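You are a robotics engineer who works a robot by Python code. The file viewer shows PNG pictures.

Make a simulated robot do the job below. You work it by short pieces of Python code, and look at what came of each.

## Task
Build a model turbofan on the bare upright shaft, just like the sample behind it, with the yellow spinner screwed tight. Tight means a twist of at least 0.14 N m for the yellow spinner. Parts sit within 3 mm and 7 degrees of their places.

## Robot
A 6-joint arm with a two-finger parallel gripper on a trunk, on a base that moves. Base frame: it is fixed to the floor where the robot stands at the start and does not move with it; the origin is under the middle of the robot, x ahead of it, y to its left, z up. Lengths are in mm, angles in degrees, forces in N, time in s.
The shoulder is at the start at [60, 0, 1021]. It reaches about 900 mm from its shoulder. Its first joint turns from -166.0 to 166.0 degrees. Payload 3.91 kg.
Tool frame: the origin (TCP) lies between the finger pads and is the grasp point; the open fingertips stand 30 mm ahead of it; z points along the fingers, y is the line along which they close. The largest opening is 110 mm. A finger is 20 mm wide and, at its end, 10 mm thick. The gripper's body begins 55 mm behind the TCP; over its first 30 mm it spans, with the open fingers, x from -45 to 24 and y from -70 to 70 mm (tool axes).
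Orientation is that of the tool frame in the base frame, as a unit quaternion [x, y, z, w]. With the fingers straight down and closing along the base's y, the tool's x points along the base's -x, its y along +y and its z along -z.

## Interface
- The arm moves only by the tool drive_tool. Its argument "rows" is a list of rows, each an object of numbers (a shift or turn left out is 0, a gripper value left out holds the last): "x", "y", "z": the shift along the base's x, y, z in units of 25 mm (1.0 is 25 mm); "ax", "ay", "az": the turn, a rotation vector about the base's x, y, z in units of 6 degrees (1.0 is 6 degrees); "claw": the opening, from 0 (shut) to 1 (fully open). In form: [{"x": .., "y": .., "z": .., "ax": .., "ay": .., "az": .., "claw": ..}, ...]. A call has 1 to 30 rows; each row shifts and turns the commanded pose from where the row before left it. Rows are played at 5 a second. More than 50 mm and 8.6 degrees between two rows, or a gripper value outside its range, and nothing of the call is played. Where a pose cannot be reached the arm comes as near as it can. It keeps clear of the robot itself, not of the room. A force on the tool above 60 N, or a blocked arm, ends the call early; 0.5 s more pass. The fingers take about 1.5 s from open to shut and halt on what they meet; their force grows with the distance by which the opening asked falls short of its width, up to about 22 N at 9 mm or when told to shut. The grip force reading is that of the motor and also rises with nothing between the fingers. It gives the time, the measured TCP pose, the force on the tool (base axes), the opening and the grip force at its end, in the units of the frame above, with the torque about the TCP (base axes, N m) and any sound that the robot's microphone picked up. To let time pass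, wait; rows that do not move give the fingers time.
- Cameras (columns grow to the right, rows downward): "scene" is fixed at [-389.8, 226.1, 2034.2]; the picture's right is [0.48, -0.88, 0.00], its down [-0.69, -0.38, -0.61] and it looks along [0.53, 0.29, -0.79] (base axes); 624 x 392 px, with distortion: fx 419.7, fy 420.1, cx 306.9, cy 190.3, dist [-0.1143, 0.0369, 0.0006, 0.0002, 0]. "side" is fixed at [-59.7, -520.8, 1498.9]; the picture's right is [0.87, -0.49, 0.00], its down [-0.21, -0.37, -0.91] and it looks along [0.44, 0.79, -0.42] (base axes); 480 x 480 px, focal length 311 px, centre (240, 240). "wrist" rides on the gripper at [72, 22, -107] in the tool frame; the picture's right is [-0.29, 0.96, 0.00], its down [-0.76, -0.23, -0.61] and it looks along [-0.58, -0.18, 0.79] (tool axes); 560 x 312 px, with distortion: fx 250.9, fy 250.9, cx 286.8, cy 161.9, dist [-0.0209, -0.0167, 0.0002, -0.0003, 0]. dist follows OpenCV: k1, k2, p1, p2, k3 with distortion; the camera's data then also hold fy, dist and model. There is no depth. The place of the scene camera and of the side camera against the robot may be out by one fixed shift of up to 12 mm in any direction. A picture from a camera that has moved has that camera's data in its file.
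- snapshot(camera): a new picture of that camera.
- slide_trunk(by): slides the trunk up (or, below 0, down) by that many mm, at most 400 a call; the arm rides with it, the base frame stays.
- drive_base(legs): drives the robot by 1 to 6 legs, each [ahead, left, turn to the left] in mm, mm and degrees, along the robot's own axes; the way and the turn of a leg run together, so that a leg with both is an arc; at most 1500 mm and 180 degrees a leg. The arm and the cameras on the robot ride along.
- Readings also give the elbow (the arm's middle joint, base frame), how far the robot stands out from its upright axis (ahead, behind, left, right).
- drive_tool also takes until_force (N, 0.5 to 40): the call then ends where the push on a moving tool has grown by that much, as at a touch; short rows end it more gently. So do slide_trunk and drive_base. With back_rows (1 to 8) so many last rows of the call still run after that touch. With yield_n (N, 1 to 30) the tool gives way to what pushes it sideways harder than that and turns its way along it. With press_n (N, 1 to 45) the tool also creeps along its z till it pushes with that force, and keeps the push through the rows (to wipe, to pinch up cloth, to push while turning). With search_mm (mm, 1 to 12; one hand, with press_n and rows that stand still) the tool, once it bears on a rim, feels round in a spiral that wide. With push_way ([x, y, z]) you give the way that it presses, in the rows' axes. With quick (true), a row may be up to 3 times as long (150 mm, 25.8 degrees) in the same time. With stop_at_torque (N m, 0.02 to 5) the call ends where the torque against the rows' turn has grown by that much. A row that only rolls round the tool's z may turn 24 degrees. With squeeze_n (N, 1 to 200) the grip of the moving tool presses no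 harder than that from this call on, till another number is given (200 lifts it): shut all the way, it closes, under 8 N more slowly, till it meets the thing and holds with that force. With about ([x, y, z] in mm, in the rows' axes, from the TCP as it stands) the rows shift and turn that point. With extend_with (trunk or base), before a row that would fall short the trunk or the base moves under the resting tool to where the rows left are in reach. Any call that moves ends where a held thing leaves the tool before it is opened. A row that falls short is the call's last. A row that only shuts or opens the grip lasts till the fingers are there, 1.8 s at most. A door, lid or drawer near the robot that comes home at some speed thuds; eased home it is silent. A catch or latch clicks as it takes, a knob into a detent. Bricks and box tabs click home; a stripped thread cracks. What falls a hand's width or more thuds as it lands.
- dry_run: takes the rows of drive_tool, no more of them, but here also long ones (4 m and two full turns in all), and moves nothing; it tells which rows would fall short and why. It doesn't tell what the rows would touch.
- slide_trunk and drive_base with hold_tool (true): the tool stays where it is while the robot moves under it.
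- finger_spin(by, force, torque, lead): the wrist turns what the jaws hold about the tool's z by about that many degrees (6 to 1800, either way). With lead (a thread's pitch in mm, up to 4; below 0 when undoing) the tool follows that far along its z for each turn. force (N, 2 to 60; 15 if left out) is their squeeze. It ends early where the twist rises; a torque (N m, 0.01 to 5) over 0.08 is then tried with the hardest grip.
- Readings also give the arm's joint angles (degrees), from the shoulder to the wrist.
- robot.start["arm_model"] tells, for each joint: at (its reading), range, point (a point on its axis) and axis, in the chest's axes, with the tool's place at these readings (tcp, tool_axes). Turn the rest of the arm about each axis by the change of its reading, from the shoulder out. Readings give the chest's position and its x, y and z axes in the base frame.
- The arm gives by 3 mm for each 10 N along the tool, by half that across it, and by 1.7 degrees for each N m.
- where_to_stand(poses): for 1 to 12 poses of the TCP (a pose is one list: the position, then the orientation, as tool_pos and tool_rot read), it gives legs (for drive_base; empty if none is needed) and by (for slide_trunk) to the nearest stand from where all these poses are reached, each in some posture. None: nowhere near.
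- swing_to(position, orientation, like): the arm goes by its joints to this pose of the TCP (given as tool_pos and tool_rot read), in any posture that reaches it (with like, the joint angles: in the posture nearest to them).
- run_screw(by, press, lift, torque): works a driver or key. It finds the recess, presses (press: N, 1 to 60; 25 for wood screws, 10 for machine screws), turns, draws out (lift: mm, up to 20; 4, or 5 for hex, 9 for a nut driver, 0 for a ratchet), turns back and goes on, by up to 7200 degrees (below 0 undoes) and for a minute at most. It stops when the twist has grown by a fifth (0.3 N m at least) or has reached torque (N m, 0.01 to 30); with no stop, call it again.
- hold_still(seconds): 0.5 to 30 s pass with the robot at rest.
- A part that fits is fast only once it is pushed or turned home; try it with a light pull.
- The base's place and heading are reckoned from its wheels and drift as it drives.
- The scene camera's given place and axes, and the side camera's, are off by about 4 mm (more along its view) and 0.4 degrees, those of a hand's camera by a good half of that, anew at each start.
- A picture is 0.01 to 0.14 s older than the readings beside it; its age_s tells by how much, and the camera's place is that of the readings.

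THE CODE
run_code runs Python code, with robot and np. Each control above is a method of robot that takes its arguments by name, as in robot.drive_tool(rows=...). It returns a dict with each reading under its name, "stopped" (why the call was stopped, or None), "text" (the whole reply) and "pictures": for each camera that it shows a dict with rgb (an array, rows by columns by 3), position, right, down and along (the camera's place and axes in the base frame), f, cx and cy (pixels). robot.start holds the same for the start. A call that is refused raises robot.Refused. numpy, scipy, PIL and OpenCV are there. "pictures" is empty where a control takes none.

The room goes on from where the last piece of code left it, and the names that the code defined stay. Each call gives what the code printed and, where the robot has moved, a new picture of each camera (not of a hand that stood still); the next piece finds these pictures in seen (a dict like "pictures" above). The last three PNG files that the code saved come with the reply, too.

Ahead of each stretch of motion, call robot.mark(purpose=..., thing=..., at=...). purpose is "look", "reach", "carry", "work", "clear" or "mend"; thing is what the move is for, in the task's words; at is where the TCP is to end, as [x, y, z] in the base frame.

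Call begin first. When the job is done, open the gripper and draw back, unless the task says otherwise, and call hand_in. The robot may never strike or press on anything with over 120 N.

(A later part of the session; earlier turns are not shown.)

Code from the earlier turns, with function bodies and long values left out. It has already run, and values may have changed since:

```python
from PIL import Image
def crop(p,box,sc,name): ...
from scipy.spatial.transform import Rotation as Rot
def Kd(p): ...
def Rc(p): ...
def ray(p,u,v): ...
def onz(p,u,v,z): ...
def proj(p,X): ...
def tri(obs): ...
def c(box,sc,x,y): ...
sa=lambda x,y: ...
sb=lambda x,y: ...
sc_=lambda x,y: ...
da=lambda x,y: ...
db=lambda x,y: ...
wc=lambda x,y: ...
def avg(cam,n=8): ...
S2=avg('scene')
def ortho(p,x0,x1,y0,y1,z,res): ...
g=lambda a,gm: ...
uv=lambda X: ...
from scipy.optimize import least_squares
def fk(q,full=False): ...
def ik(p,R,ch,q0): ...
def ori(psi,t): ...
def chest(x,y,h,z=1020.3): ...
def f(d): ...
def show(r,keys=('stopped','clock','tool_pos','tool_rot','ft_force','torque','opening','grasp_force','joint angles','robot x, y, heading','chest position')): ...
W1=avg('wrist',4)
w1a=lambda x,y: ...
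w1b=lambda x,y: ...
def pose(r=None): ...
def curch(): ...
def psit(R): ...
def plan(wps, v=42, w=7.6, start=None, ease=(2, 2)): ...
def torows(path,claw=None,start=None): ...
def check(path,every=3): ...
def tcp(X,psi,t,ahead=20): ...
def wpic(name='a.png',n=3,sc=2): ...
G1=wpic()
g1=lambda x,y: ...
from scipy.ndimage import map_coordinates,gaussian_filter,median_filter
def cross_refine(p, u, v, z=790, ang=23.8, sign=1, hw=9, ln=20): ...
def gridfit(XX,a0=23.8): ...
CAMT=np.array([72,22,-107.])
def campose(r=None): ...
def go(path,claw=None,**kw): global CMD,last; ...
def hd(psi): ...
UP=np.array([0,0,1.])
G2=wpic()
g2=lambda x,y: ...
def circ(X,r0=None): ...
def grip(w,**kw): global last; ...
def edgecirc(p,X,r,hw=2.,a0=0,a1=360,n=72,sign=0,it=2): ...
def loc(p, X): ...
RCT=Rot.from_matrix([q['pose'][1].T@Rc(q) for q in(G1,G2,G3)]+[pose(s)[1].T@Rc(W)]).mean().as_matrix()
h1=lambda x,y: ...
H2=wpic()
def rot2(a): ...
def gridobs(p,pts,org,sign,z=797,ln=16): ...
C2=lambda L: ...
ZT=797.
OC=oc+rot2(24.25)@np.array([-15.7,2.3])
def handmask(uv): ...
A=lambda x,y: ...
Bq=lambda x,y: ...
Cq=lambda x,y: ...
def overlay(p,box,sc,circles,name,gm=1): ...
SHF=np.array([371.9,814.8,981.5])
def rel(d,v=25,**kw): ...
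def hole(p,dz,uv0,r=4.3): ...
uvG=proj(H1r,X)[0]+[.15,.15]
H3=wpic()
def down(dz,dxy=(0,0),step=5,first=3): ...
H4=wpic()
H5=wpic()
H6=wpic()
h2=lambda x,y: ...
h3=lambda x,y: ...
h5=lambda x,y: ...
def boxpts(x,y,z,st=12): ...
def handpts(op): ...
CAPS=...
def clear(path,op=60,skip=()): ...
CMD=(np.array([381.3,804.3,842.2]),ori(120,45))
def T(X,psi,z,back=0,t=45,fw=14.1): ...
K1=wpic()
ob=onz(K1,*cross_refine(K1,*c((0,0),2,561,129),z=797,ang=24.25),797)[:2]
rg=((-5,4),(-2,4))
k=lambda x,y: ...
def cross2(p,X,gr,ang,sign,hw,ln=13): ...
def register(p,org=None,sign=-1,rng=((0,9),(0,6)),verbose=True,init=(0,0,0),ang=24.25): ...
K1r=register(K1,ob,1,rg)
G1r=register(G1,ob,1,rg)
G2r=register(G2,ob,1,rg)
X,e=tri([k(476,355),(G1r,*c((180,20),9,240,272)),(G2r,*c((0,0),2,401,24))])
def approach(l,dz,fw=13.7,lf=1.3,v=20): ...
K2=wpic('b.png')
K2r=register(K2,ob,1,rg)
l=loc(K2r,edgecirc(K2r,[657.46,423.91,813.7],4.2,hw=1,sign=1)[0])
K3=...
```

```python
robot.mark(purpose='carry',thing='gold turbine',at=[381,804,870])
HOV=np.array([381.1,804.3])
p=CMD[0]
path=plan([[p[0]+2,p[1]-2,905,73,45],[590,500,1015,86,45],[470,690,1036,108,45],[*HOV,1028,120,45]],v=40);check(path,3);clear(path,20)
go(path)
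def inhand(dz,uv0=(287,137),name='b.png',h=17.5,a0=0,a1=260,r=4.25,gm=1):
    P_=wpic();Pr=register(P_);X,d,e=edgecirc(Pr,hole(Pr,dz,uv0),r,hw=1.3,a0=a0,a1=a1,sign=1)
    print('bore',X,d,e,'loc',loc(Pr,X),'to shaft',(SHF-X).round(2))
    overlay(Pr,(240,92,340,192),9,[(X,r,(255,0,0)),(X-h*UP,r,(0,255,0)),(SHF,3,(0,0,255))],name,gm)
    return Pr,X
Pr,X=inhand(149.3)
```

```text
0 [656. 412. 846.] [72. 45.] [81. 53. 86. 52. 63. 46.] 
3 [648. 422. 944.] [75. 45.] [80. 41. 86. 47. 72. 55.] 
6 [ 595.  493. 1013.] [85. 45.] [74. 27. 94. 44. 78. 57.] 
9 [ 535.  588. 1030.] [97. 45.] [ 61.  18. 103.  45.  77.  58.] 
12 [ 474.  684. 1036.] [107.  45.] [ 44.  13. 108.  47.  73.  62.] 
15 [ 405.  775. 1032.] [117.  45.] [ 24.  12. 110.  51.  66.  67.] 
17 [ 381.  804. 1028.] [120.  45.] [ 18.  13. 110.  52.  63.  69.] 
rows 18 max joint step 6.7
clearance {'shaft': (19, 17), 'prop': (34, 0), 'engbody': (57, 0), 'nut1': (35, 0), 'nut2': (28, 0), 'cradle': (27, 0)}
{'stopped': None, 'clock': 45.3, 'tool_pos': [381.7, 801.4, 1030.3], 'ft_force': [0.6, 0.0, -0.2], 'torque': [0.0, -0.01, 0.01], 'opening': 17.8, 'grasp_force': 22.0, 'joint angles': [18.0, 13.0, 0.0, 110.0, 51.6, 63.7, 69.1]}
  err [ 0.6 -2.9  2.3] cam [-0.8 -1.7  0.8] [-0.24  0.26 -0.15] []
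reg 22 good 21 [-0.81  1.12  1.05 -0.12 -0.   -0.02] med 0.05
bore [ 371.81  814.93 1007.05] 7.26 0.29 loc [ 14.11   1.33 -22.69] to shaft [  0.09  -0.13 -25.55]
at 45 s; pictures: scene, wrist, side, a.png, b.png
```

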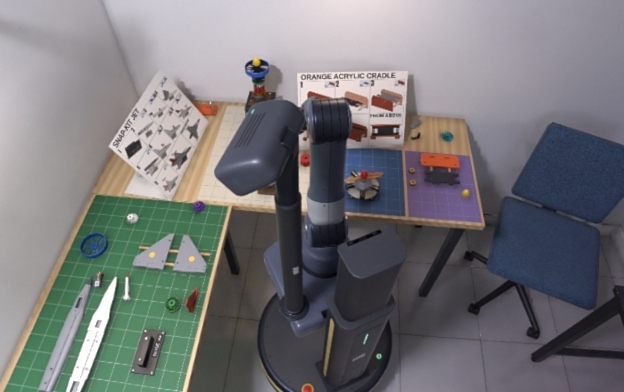

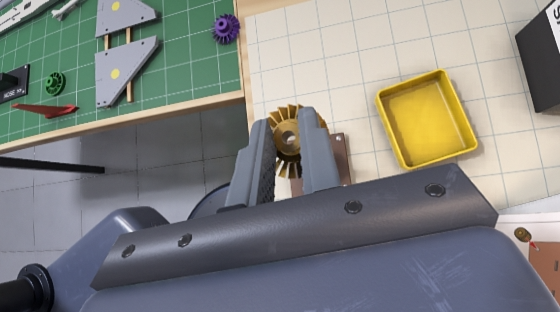

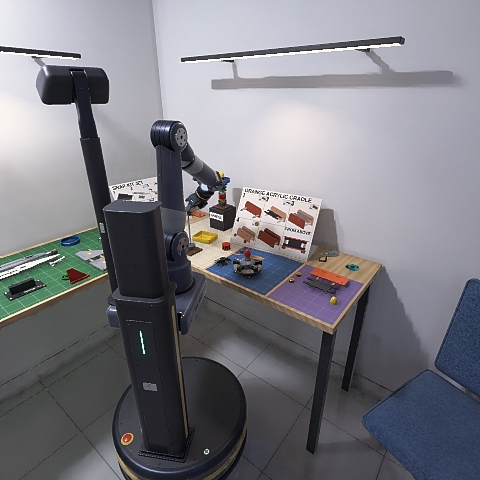

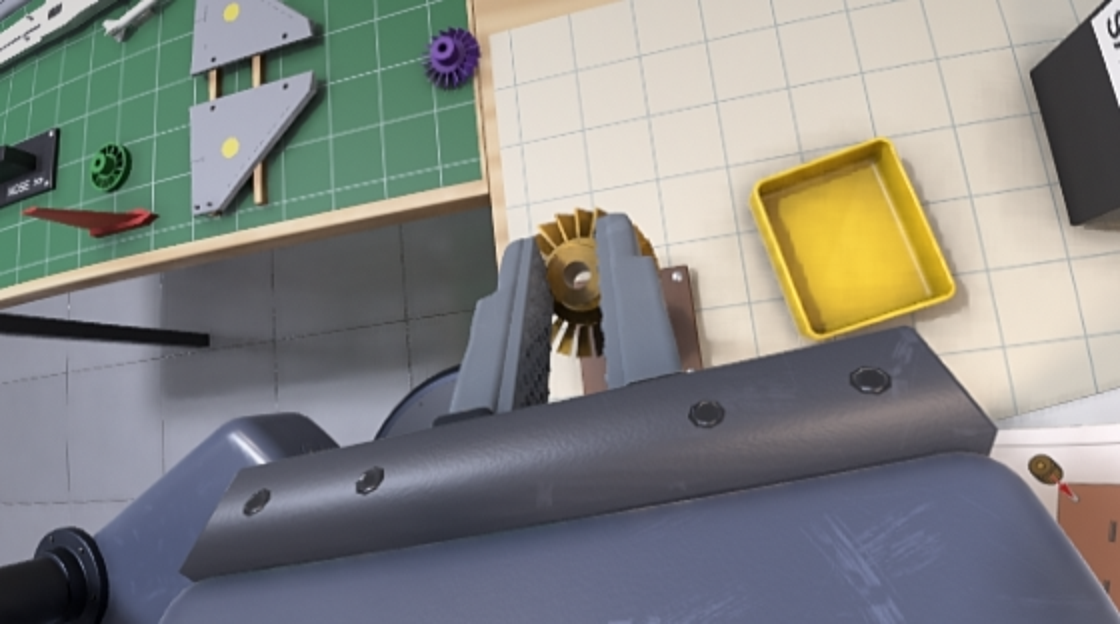

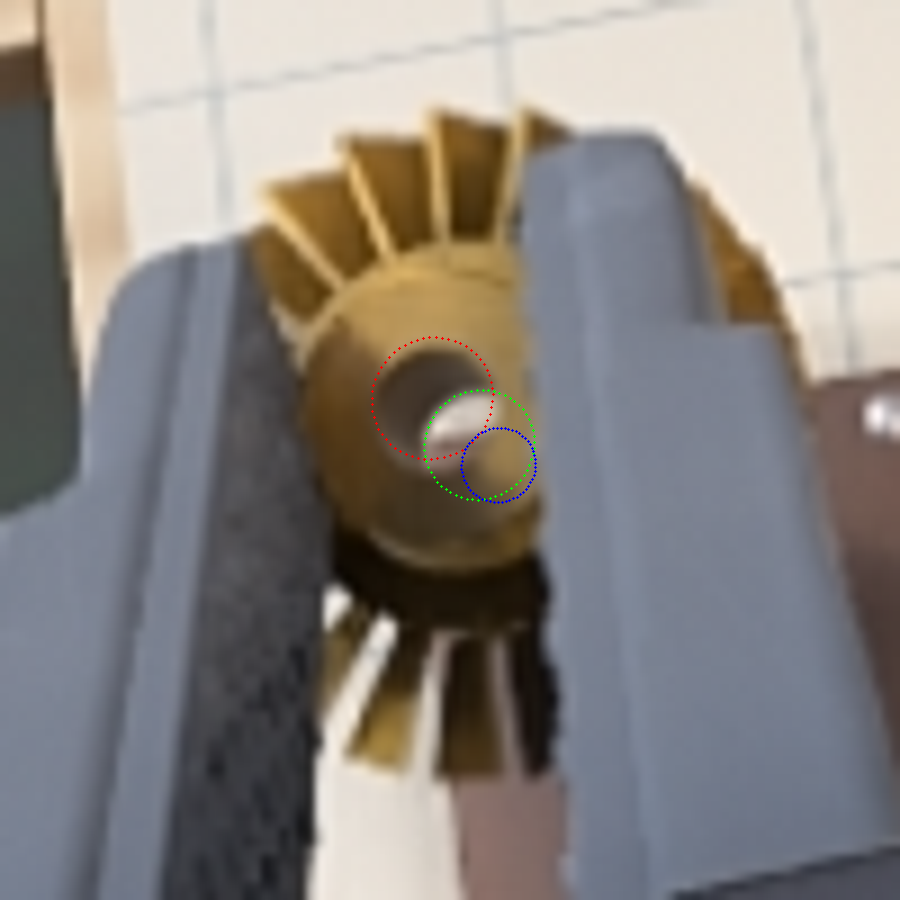

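```python
def borepix(p,dz,uv0=(287,137),r=4.2):
    X,d,e=edgecirc(p,hole(p,dz,uv0),r,hw=1.3,sign=1);print('bore in hand',loc(p,X),d,e);return proj(p,X)[0]
u=borepix(K3,149.3);X=hole(Pr,149.3,u);d=(SHF-X)[:2]-[-.15,.55];print(d)
def slide(d,dz,force=9):
    global CMD
    p,R=CMD;xy=p[:2]+d
    zs=[3,7,11,15,19,23,28];n=int(np.ceil((dz-28)/7));zs+=list(28+(dz-28)*np.arange(1,n+1)/n)
    path=[(np.r_[xy+np.array([.4,0])*min(1,max(0,z-20)/40),p[2]-z],R) for z in zs]
    r=go(path,until_force=force)
    if r['stopped']:CMD=(np.r_[path[-1][0][:2],CMD[0][2]],R)
    return r
slide(d,X[2]-17.5-832+3)
Q=wpic();Qr=register(Q);print(hole(Qr,149.3,u))
```

```text
bore in hand [ 13.75   1.22 -22.82] 8.38 0.06
[-0.12350847 -0.11855753]
{'stopped': "stopped in row 26: the force on the tool changed by as much as was asked; the commanded pose now lies on the row's line, as far along as the tool got", 'clock': 52.8, 'tool_pos': [381.9, 804.1, 872.1], 'ft_force': [-0.6, -1.2, 1.6], 'torque': [0.03, 0.03, 0.05], 'opening': 17.8, 'grasp_force': 22.1, 'joint angles': [18.0, 36.9, 0.0, 116.4, 70.2, 48.6, 36.7]}
  err [ 0.5 -0.1  4.7] cam [ 1.  -0.7  3.9] [ 0.08  0.08 -0.17] ["stopped in row 26: the force on the tool changed by as much as was asked; the commanded pose now lies on the row's line, as far along as the tool got"]
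reg 8 good 8 [-2.25  0.93  1.03 -0.1  -0.01  0.  ] med 0.02
[372.33312447 815.04882222 849.62527215]
at 53 s; pictures: scene, wrist, side, a.png
```

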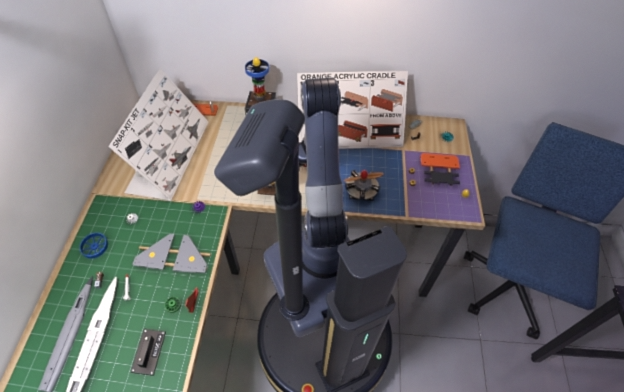

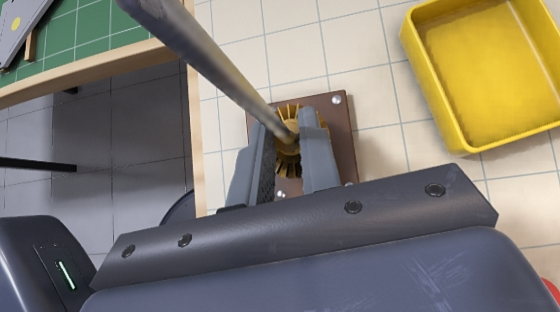

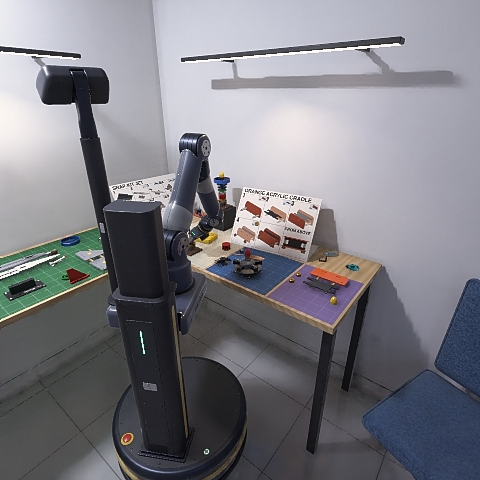

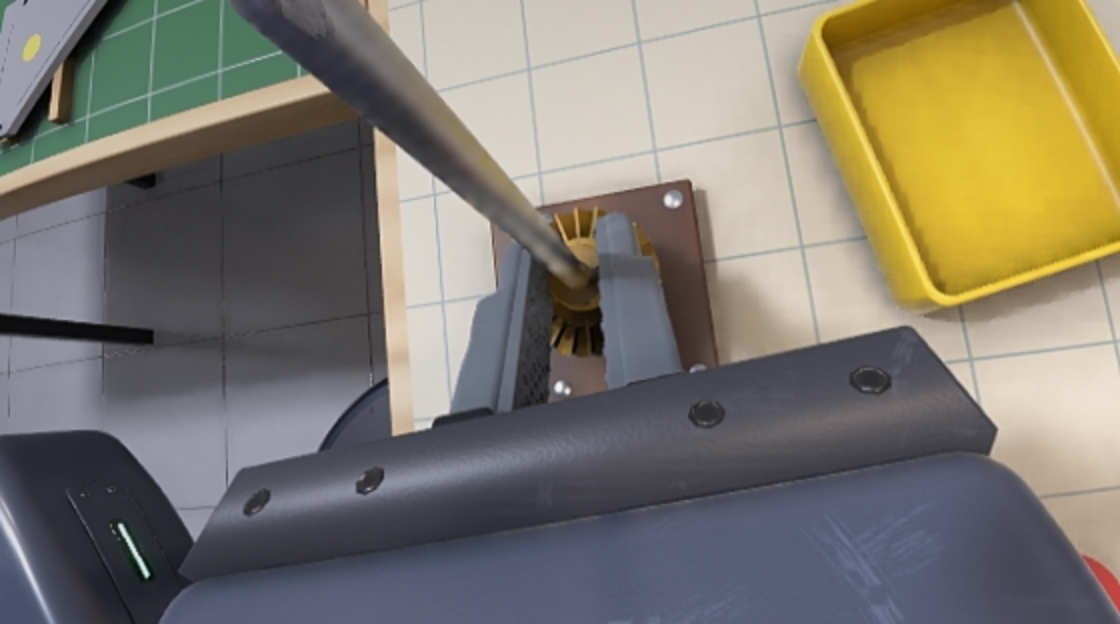

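```python
for i,f in enumerate(np.linspace(0,1,8)):
    CAPS['poster%d'%i]=((583.5+128*f,813+82*f,797+264*f),(822+128*f,456+82*f,797+264*f),4)
red=(540.5,758)
path=plan([[410,757,903,117,45],[485,715,900,100,45],T(red,88,872,22)],v=32);check(path,2);clear(path,60)
robot.mark(purpose='clear',thing='gold turbine',at=[381,804,872])
last=robot.drive_tool(rows=[{'claw':32/110}]);show(last,('stopped','opening','ft_force'))
robot.mark(purpose='reach',thing='red combustor',at=[540,744,834])
go(path,claw=lambda i,n:64 if i>1 else None)
L1=wpic();L1r=register(L1)
X,d,e=edgecirc(L1r,[539.1,757.6,824.3],4.2,hw=2,sign=1);print(X,d,e,loc(L1r,X),edgecirc(L1r,X,22,hw=2))
print(tri([(L1r,*proj(L1r,X)[0]),Bq(808,291),A(737,473)]))
```

```text
0 [384. 797. 878.] [120.  45.] [ 19.  35. 117.  69.  49.  38.] 
2 [408. 760. 903.] [117.  45.] [ 27.  30. 118.  62.  53.  41.] 
4 [457. 723. 902.] [107.  45.] [ 37.  31. 117.  62.  53.  42.] 
6 [514. 716. 889.] [93. 45.] [ 40.  35. 113.  69.  48.  44.] 
8 [539. 722. 872.] [88. 45.] [ 39.  39. 111.  75.  45.  43.] 
rows 9 max joint step 5.2
clearance {'shaft': (24, 0), 'engine': (65, 8), 'prop': (52, 8), 'poster0': (62, 8), 'poster1': (60, 8), 'engbody': (67, 8), 'tray': (30, 0), 'fan': (53, 8), 'red': (22, 8)}
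{'stopped': None, 'opening': 31.7, 'ft_force': [-0.9, -0.6, 1.2]}
{'stopped': None, 'clock': 56.3, 'tool_pos': [538.9, 720.3, 873.0], 'ft_force': [1.9, -0.3, -0.3], 'torque': [0.03, -0.01, 0.0], 'opening': 63.7, 'grasp_force': 0.0, 'joint angles': [39.7, 38.7, 0.0, 110.9, 74.0, 44.8, 44.0]}
  err [-0.3 -1.6  1. ] cam [-0.7 -2.3 -0.4] [-0.2   0.22 -0.01] []
reg 16 good 16 [-1.73  1.5   2.48 -0.25 -0.15  0.04] med 0.03
[538.95 757.62 824.3 ] 8.36 0.07 [ 37.23  -0.63 -49.63] (array([539.01, 757.4 , 824.3 ]), np.float64(44.18), np.float64(0.17))
(array([539. , 757.6, 824.4]), [0.0, 0.1, 0.0])
at 56 s; pictures: scene, wrist, side, a.png
```

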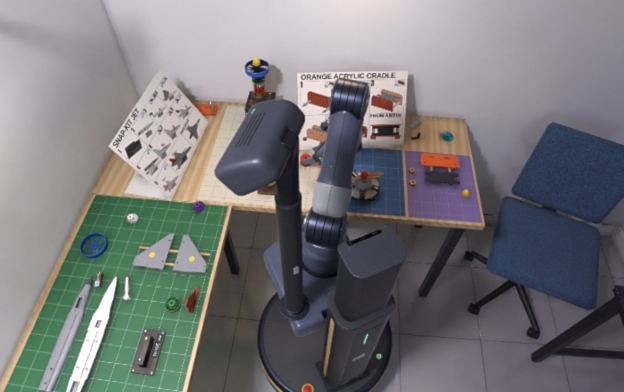

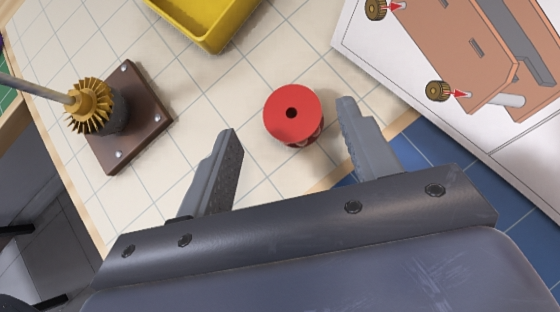

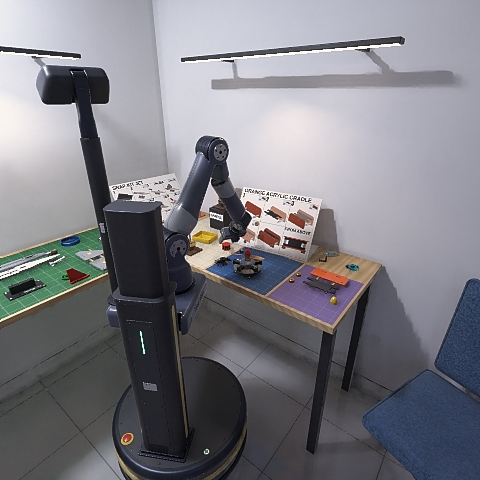

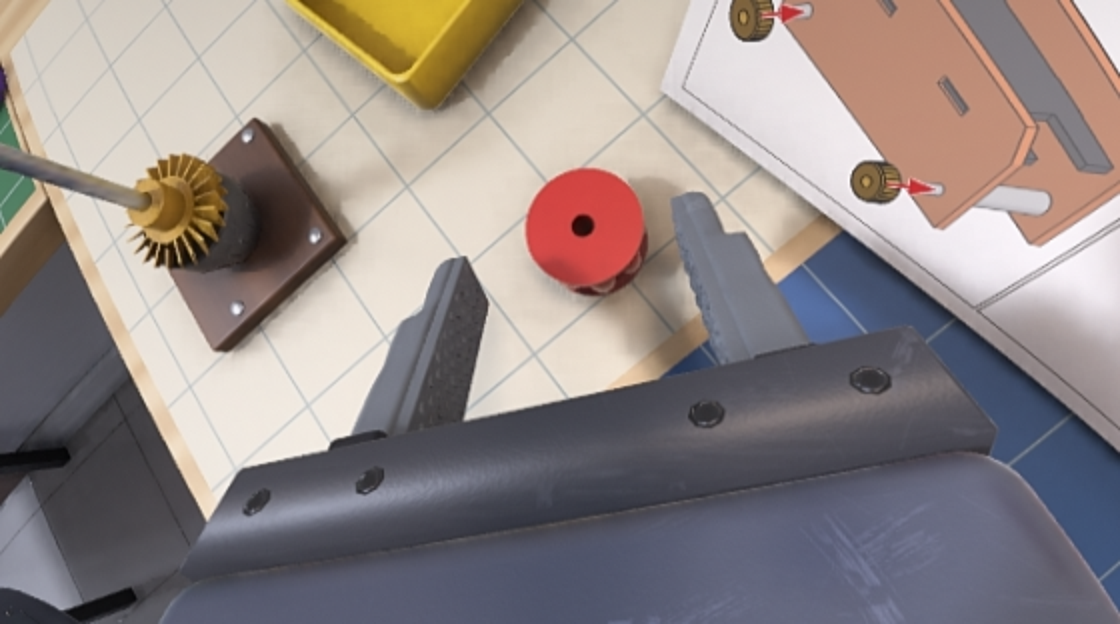

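```python
go(approach(loc(L1r,X),41.3))
L2=wpic('c.png');L2r=register(L2);X2=edgecirc(L2r,X,4.2,hw=1.5,sign=1)[0];l=loc(L2r,X2);print(l)
assert abs(l[0]-13.7)<2.5 and abs(l[1]-1.3)<2.5
grip(0);L3=wpic('c.png');DZ=L2r['position'][2]-824.4;u=borepix(L3,DZ,proj(L2r,X2)[0]);print(DZ,u)
assert 38<last['opening']<46
def hover(l,h,gap=8):
    xy=HOV-((l[0]-13.75)*hd(120)+(l[1]-1.25)*hd(210))[:2];return [*xy,981.5+gap+h-l[2]-1.7,120,45]
l=loc(L3,hole(L3,DZ,u));hv=hover(l,28);p=CMD[0]
robot.mark(purpose='carry',thing='red combustor',at=[381,804,885])
path=plan([[p[0]-5,p[1]-3,900,90,45],[465,765,1015,108,45],[420,785,hv[2]+4,115,45],hv],v=38);clear(path,44,('red',))
go(path)
def inhand(h,r=4.25,gm=1):
    P_=wpic();Pr=register(P_);X=hole(Pr,DZ,u);print('bore',X.round(2),'to shaft',(SHF-X).round(2))
    overlay(Pr,(235,82,340,187),8,[(X,r,(0,255,255)),(X-h*UP,r,(0,255,0)),(SHF,3,(0,0,255))],'b.png',gm)
    return Pr,X
Pr,X=inhand(28)
```

```text
{'stopped': None, 'clock': 57.6, 'tool_pos': [542.9, 745.1, 831.3], 'ft_force': [0.9, 0.2, -0.3], 'torque': [-0.03, -0.01, 0.02], 'opening': 63.7, 'grasp_force': 0.0, 'joint angles': [36.0, 46.4, 0.0, 108.4, 82.3, 42.1, 37.0]}
  err [ 0.9 -0.3  0.6] cam [ 1.1 -1.  -0.2] [-0.17  0.19  0.06] []
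reg 12 good 11 [-2.79  1.66  1.65 -0.19 -0.05  0.04] med 0.03
[12.17  1.89 -7.72]
{'stopped': None, 'clock': 58.9, 'tool_pos': [541.7, 744.2, 831.0], 'ft_force': [0.3, -0.2, 0.3], 'torque': [0.02, -0.01, -0.01], 'opening': 43.1, 'grasp_force': 22.1}
bore in hand [13.02  1.33 -7.66] 8.56 0.15
134.34530447138582 [282.3475447  132.20945931]
clearance {'shaft': (21, 10), 'engine': (56, 0), 'prop': (46, 0), 'poster0': (35, 0), 'poster1': (48, 0), 'engbody': (53, 0), 'tray': (36, 0), 'fan': (17, 0)}
{'stopped': None, 'clock': 61.9, 'tool_pos': [380.6, 803.2, 1023.1], 'ft_force': [-0.5, -0.5, -0.3], 'torque': [-0.03, 0.0, -0.01], 'opening': 43.1, 'grasp_force': 21.6, 'joint angles': [17.7, 13.4, 0.0, 110.6, 52.4, 62.8, 67.9]}
  err [-0.2 -1.8 -0.3] cam [-0.5 -1.5 -1.5] [ 0.15  0.09 -0.35] []
reg 19 good 19 [-1.96  0.95  2.89 -0.05 -0.03 -0.  ] med 0.05
bore [ 370.92  814.63 1016.95] to shaft [  0.98   0.17 -35.45]
at 62 s; pictures: scene, wrist, side, c.png, a.png, b.png
```

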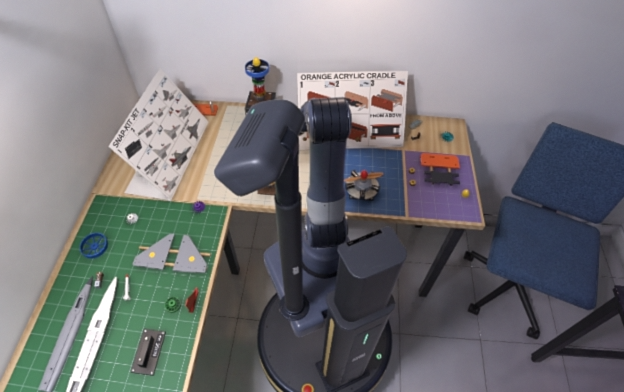

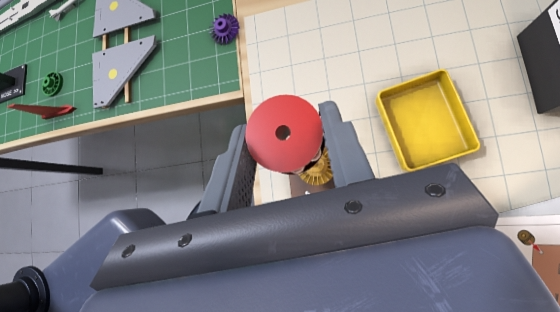

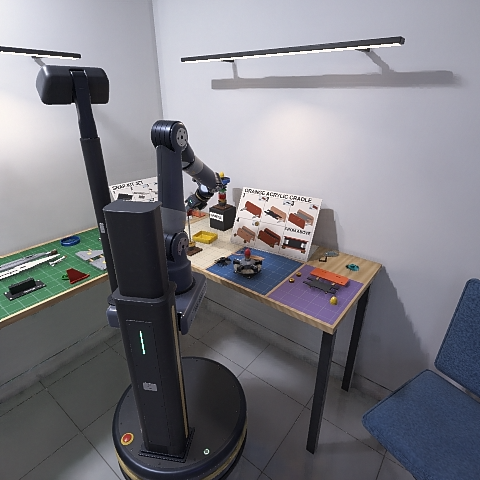

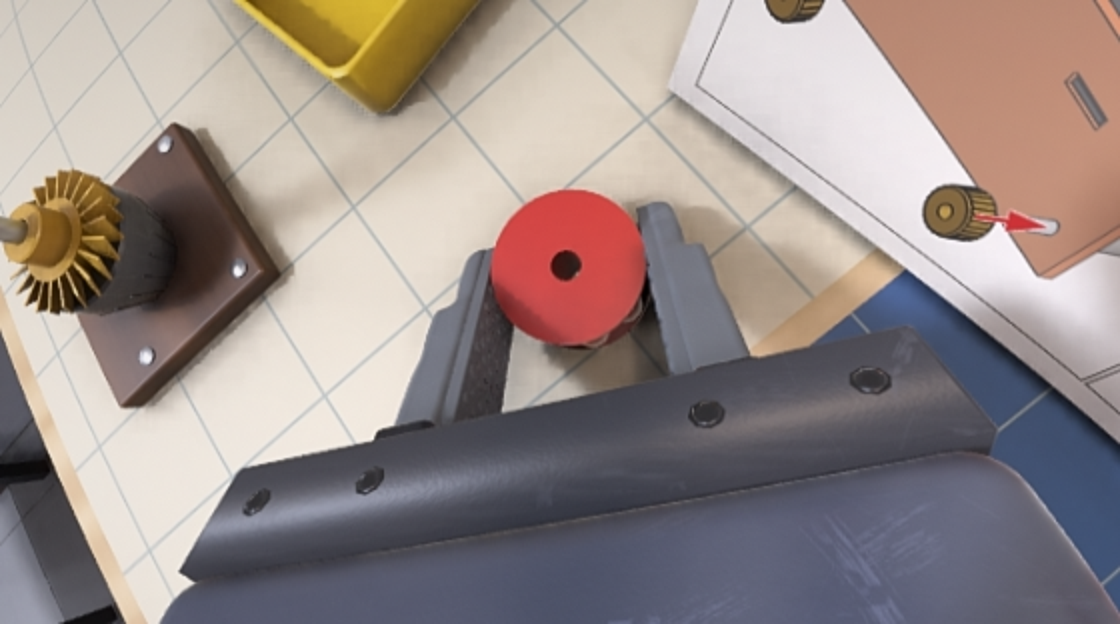

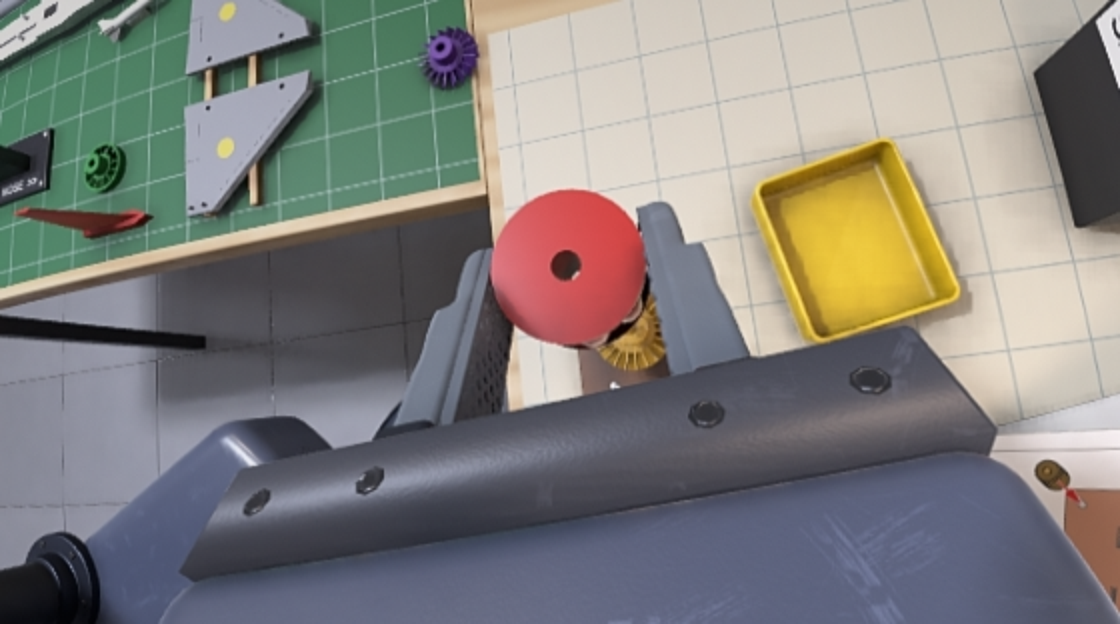

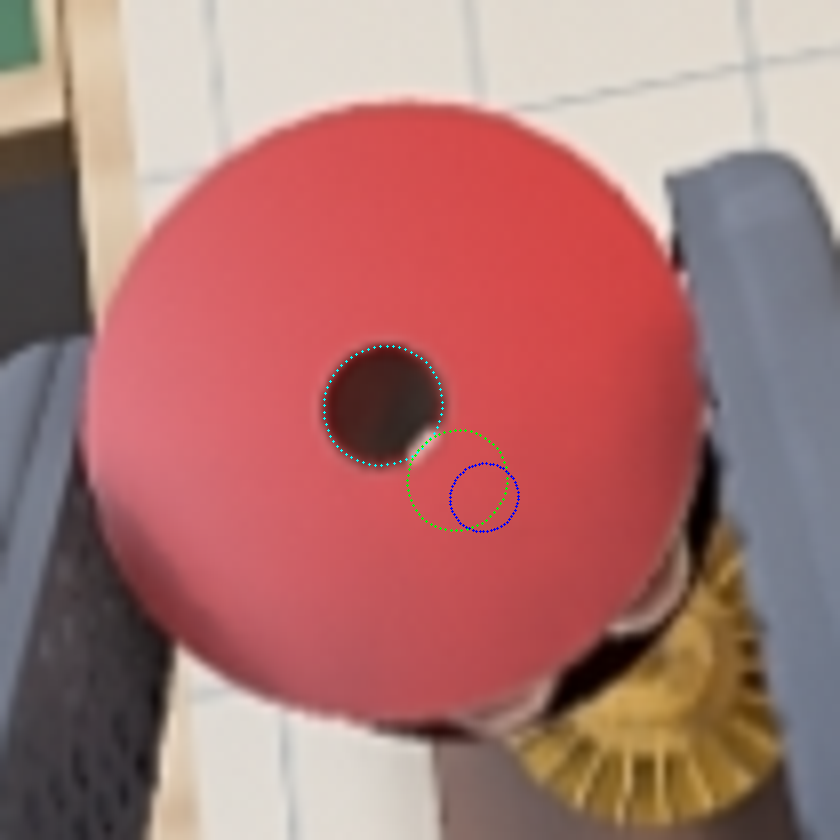

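```python
d=(SHF-X)[:2]-[.1,.5];print(d)
slide(d,X[2]-28-849.6+3)
Q=wpic();Qr=register(Q);print(hole(Qr,DZ,u))
# the way to the white disc
W1r=register(W1,init=(-1,-3,0))
Ab=lambda x,y:(W1r,*c((320,0),5,x,y))
print('white',onz(*Ab(783,236),814),'purple',onz(*Ab(210,286),814),'blue',onz(*Ab(1112,5),808))
print('poster foot',onz(*Ab(410,373),797),onz(*Ab(743,497),797),'top',onz(W1r,538,160,1062),onz(W1r,538,160,1050))
```

```text
[ 0.87656003 -0.33412092]
{'stopped': "stopped in row 24: the force on the tool changed by as much as was asked; the commanded pose now lies on the row's line, as far along as the tool got", 'clock': 68.7, 'tool_pos': [383.3, 804.3, 883.0], 'ft_force': [-0.7, -0.8, 1.7], 'torque': [0.03, 0.02, 0.02], 'opening': 43.1, 'grasp_force': 21.6, 'joint angles': [18.0, 34.7, 0.0, 116.5, 68.6, 49.2, 39.3]}
  err [ 1.2 -0.3  1.9] cam [-1.1 -0.3  2.6] [ 0.15  0.09 -0.35] ["stopped in row 24: the force on the tool changed by as much as was asked; the commanded pose now lies on the row's line, as far along as the tool got"]
reg 7 good 7 [-1.26  0.47  0.55  0.02 -0.12  0.09] med 0.02
[372.31452881 814.96409352 876.40074369]
reg 22 good 22 [-4.3   0.52  1.12  0.3   0.08  0.03] med 0.07
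white [  -4.52850563 1166.4700393   814.        ] purple [159.26996281 988.94908561 814.        ] blue [-149.80002501 1198.37336682  808.        ]
poster foot [ 130.74230997 1096.56330634  797.        ] [  67.92649937 1277.30548079  797.        ] top [  83.03040401 1234.90944131 1062.        ] [  80.80824445 1253.05754927 1050.        ]
at 69 s; pictures: scene, wrist, side, a.png
```

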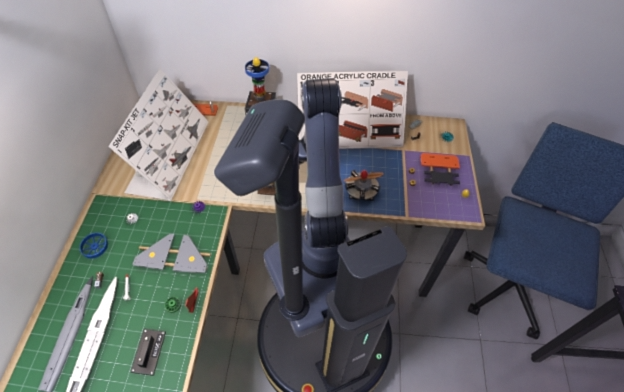

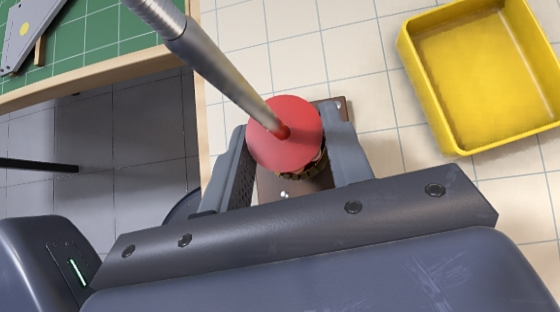

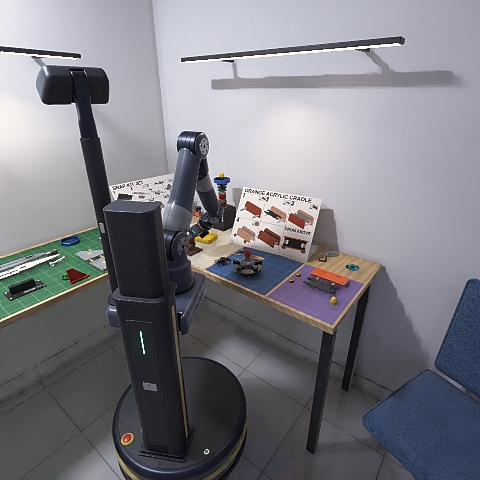

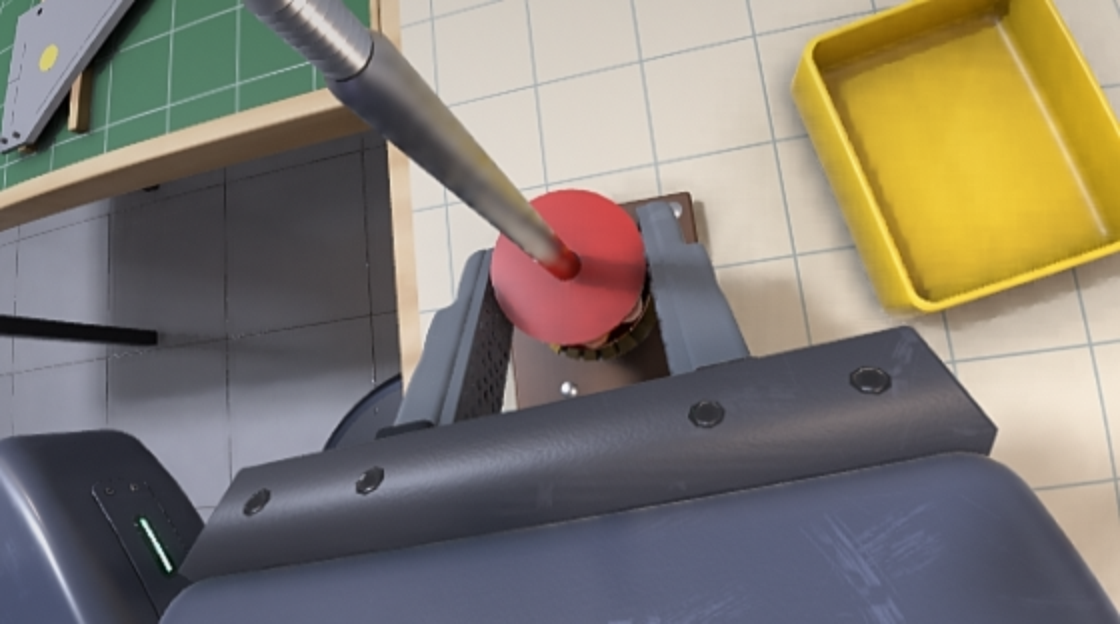

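```python
CAPS['jetposter']=((131,1097,797),(83,1240,1058),5);CAPS['jetback']=((68,1277,797),(83,1240,1058),5);CAPS['jetfoot']=((131,1097,797),(68,1277,797),5)
CAPS['fin']=((-160,760,865),(-150,763,800),6);CAPS['fin2']=((-160,760,865),(-93,790,800),4)
white=(-3,1167)
path=plan([[402,770,950,120,45],[360,795,1032,121,45],[160,985,995,129,45],T(white,135,868,22)],v=40);check(path,3);clear(path,56,('red',))
robot.mark(purpose='clear',thing='red combustor',at=[381,804,884])
last=robot.drive_tool(rows=[{'claw':55/110}]);show(last,('stopped','opening','ft_force'))
robot.mark(purpose='reach',thing='white compressor disc',at=[7,1157,834])
go(path,claw=lambda i,n:40 if i>8 else None)
M1=wpic();crop(M1,(240,75,340,175),9,'b.png')
```

```text
0 [388. 797. 892.] [120.  45.] [ 19.  33. 116.  66.  50.  41.] 
3 [394. 775. 986.] [120.  45.] [ 23.  18. 114.  53.  62.  58.] 
6 [ 317.  829. 1029.] [122.  45.] [  6.   9. 114.  54.  57.  74.] 
9 [ 233.  910. 1015.] [126.  45.] [-14.  16. 110.  59.  44.  82.] 
12 [153. 993. 992.] [129.  45.] [-29.  27.  99.  61.  36.  88.] 
15 [  82. 1071.  941.] [132.  45.] [-38.  42.  84.  62.  31.  91.] 
18 [  29. 1134.  877.] [135.  45.] [-43.  57.  69.  60.  30.  95.] 
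19 [  23. 1141.  868.] [135.  45.] [-44.  59.  66.  60.  30.  95.] 
rows 20 max joint step 7.5
clearance {'shaft': (17, 5), 'jetposter': (-3, 19), 'jetfoot': (68, 19), 'tray': (40, 0)}
{'stopped': None, 'opening': 54.8, 'ft_force': [-0.5, 0.8, -1.2]}
{'stopped': None, 'clock': 73.8, 'tool_pos': [23.2, 1143.5, 867.4], 'ft_force': [0.1, -0.1, 0.4], 'torque': [0.02, 0.01, 0.04], 'opening': 40.0, 'grasp_force': 0.1, 'joint angles': [-43.6, 58.9, 0.0, 66.9, 60.0, 29.7, 94.9]}
  err [ 0.7  2.  -0.6] cam [ 0.2 -0.  -2.1] [ 0.01 -0.2   0.02] []
at 74 s; pictures: scene, wrist, side, a.png, b.png
```

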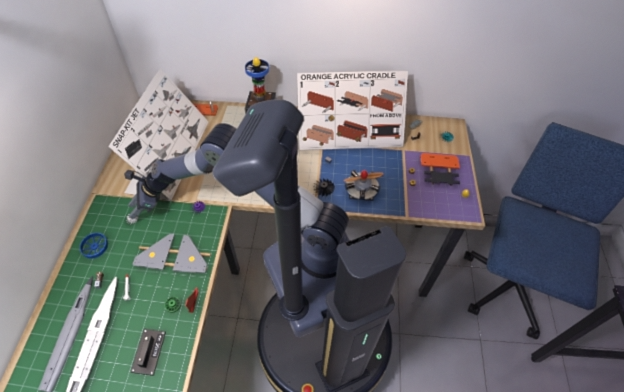

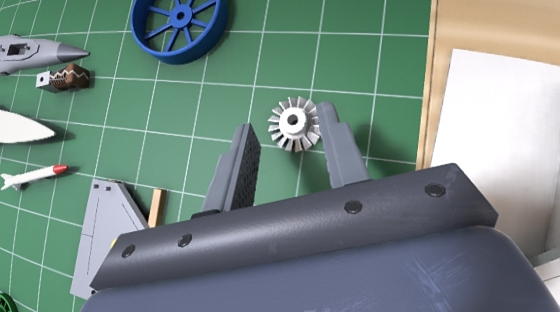

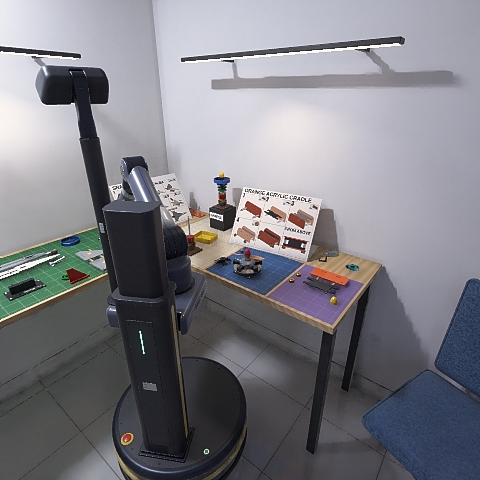

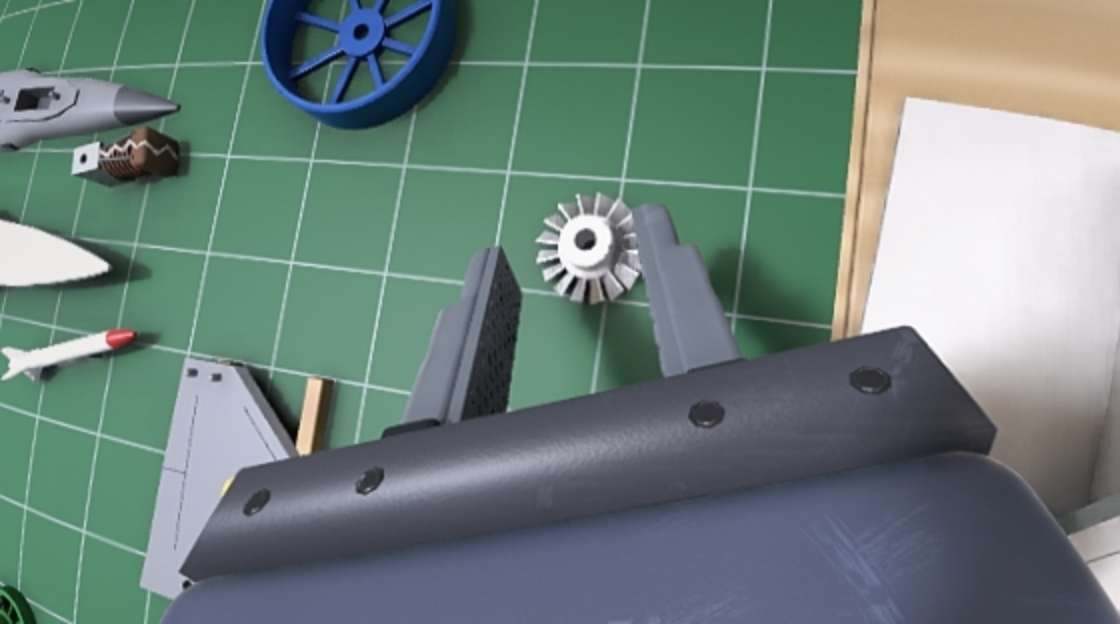

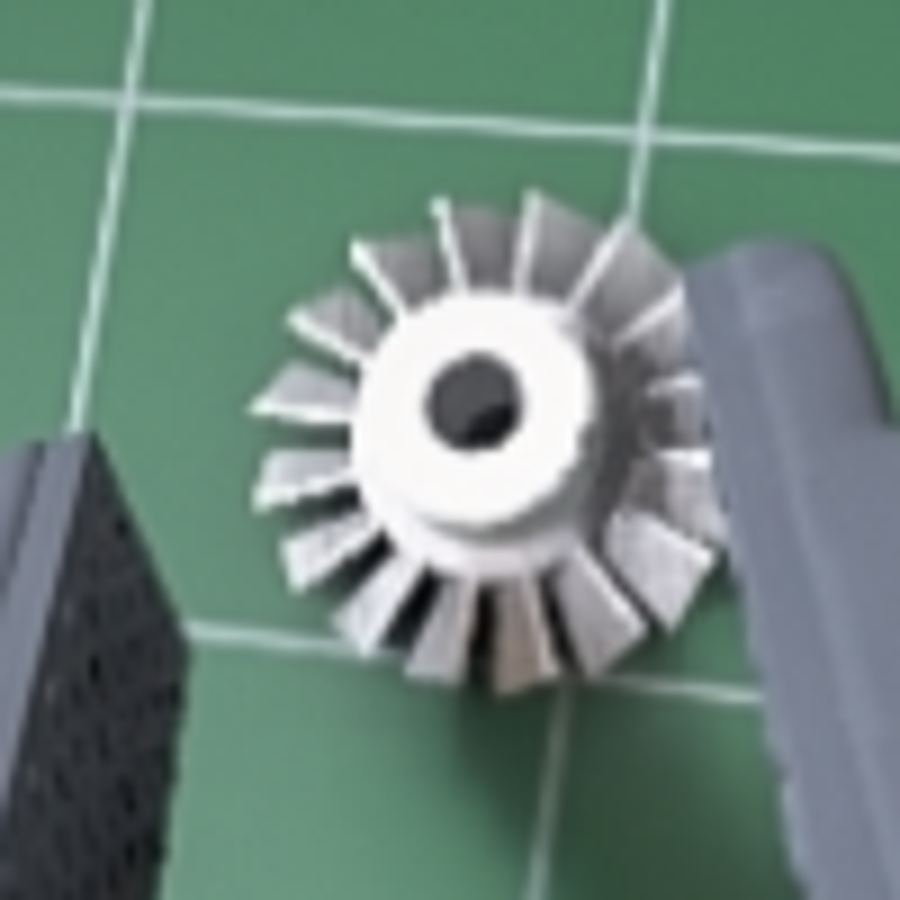

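```python
S5=avg('scene',4)
a=Image.fromarray(S2['rgb']).crop((95,60,235,235)).resize((560,700),Image.BICUBIC);b=Image.fromarray(S5['rgb']).crop((95,60,235,235)).resize((560,700),Image.BICUBIC)
dd=Image.fromarray(np.clip(np.abs(S5['rgb'].astype(int)-S2['rgb'])*3,0,255).astype(np.uint8)).crop((95,60,235,235)).resize((560,700),Image.BICUBIC)
im=Image.new('RGB',(1680,700));im.paste(a,(0,0));im.paste(b,(560,0));im.paste(dd,(1120,0));im.save('a.png')
og=onz(W1r,*cross_refine(W1r,*c((320,0),5,508,176),z=797,ang=24.25),797)[:2];rgg=((-12,4),(-8,5))
M1r=register(M1,og,1,rgg);W1g=register(W1r,og,1,rgg)
m=lambda x,y:(M1r,*c((240,75),9,x,y));Ag=lambda x,y:(W1g,*c((320,0),5,x,y))
print(tri([m(474,402),Ag(783,236)]),'blue',tri([(M1r,*c((0,0),2,361,32)),Ag(1112,5)]))
for z in(811,813,815):
    X,d,e=edgecirc(M1r,onz(*m(474,402),z),4.2,hw=1,sign=1);print(X,d,e,loc(M1r,X))
for z in(802,804,806):print(circ([onz(*m(*q),z) for q in[(250,408),(290,318),(355,245),(438,200),(534,192),(628,220),(255,495),(290,580),(715,555),(645,628)]]))
print('poster back foot',onz(M1r,*c((0,0),2,906,98),797))
def approach(l,dz,fw=13.7,lf=1.3,v=20,psi2=None):
    p,R=CMD;psi,t=psit(R);p2=psi if psi2 is None else psi2
    d=l[0]*hd(psi)+l[1]*hd(psi+90)-fw*hd(p2)-lf*hd(p2+90)
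    return plan([[*(p+.75*d-.5*dz*UP),psi+.8*(p2-psi),t],[*(p+d-dz*UP),p2,t]],v=v)
for ps in(135,128,122,118):
    path=approach(loc(M1r,X),32,psi2=ps);print(ps);check(path,9)
    for i in range(len(path)):
        C_=CMD;CMD=path[i];clear([path[i]],40);CMD=C_
```

```text
reg 22 good 21 [-3.83  2.31  2.39 -0.1  -0.16 -0.03] med 0.04
reg 24 good 24 [-1.07  1.43  0.12 -0.09 -0.09  0.01] med 0.06
(array([  -4.5, 1167. ,  813.2]), [0.3, 0.3]) blue (array([-149.8, 1198.5,  807.5]), [0.0, 0.0])
[  -4.8 1167.2  811. ] 8.38 0.1 [ 34.2    0.18 -57.13]
[  -4.19 1166.92  813.  ] 8.28 0.1 [ 3.357e+01 -5.000e-02 -5.513e+01]
[  -3.57 1166.65  815.  ] 8.18 0.1 [ 32.94  -0.3  -53.13]
(array([  -4.47, 1166.92,   22.36]), np.float64(0.17))
(array([  -3.89, 1166.66,   22.13]), np.float64(0.17))
(array([  -3.31, 1166.4 ,   21.9 ]), np.float64(0.17))
poster back foot [  68.50874517 1277.20068948  797.        ]
135
0 [  19. 1145.  864.] [135.  45.] [-44.  60.  66.  60.  30.  95.] 
3 [  10. 1156.  836.] [135.  45.] [-45.  64.  62.  61.  29.  95.] 
rows 4 max joint step 2.0
clearance {'jetposter': (-2, 0), 'jetfoot': (69, 0)}
clearance {'jetposter': (-1, 0), 'jetfoot': (59, 0)}
clearance {'jetposter': (-2, 0), 'jetback': (68, 0), 'jetfoot': (47, 0)}
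clearance {'jetposter': (-4, 0), 'jetback': (68, 0), 'jetfoot': (41, 0)}
128
0 [  19. 1145.  864.] [133.  45.] [-44.  59.  66.  60.  28.  97.] 
3 [   9. 1155.  836.] [128.  45.] [-46.  63.  65.  62.  22.  99.] 
rows 4 max joint step 3.4
clearance {'jetposter': (-2, 0), 'jetfoot': (69, 0)}
clearance {'jetposter': (-1, 0), 'jetfoot': (59, 0)}
clearance {'jetposter': (0, 0), 'jetfoot': (48, 0)}
clearance {'jetposter': (1, 0), 'jetfoot': (42, 0)}
122
0 [  21. 1143.  867.] [133.  45.] [-44.  59.  67.  60.  28.  96.] 
4 [   8. 1154.  836.] [122.  45.] [-48.  62.  67.  62.  16. 105.] 
rows 5 max joint step 5.3
clearance {'jetposter': (-3, 0)}
clearance {'jetposter': (-3, 0), 'jetfoot': (67, 0)}
clearance {'jetposter': (6, 0), 'jetfoot': (56, 0)}
clearance {'jetposter': (7, 0), 'jetfoot': (48, 0)}
clearance {'jetposter': (7, 0), 'jetfoot': (43, 0)}
118
0 [  21. 1143.  867.] [133.  45.] [-44.  59.  67.  60.  28.  97.] 
4 [   7. 1153.  836.] [118.  45.] [-49.  62.  68.  59.  13. 111.] 
rows 5 max joint step 7.1
clearance {'jetposter': (-3, 0)}
clearance {'jetposter': (-1, 0), 'jetfoot': (69, 0)}
clearance {'jetposter': (7, 0), 'jetfoot': (59, 0)}
clearance {'jetposter': (13, 0), 'jetfoot': (49, 0)}
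clearance {'jetposter': (14, 0), 'jetfoot': (45, 0)}
at 74 s; pictures: a.png
```

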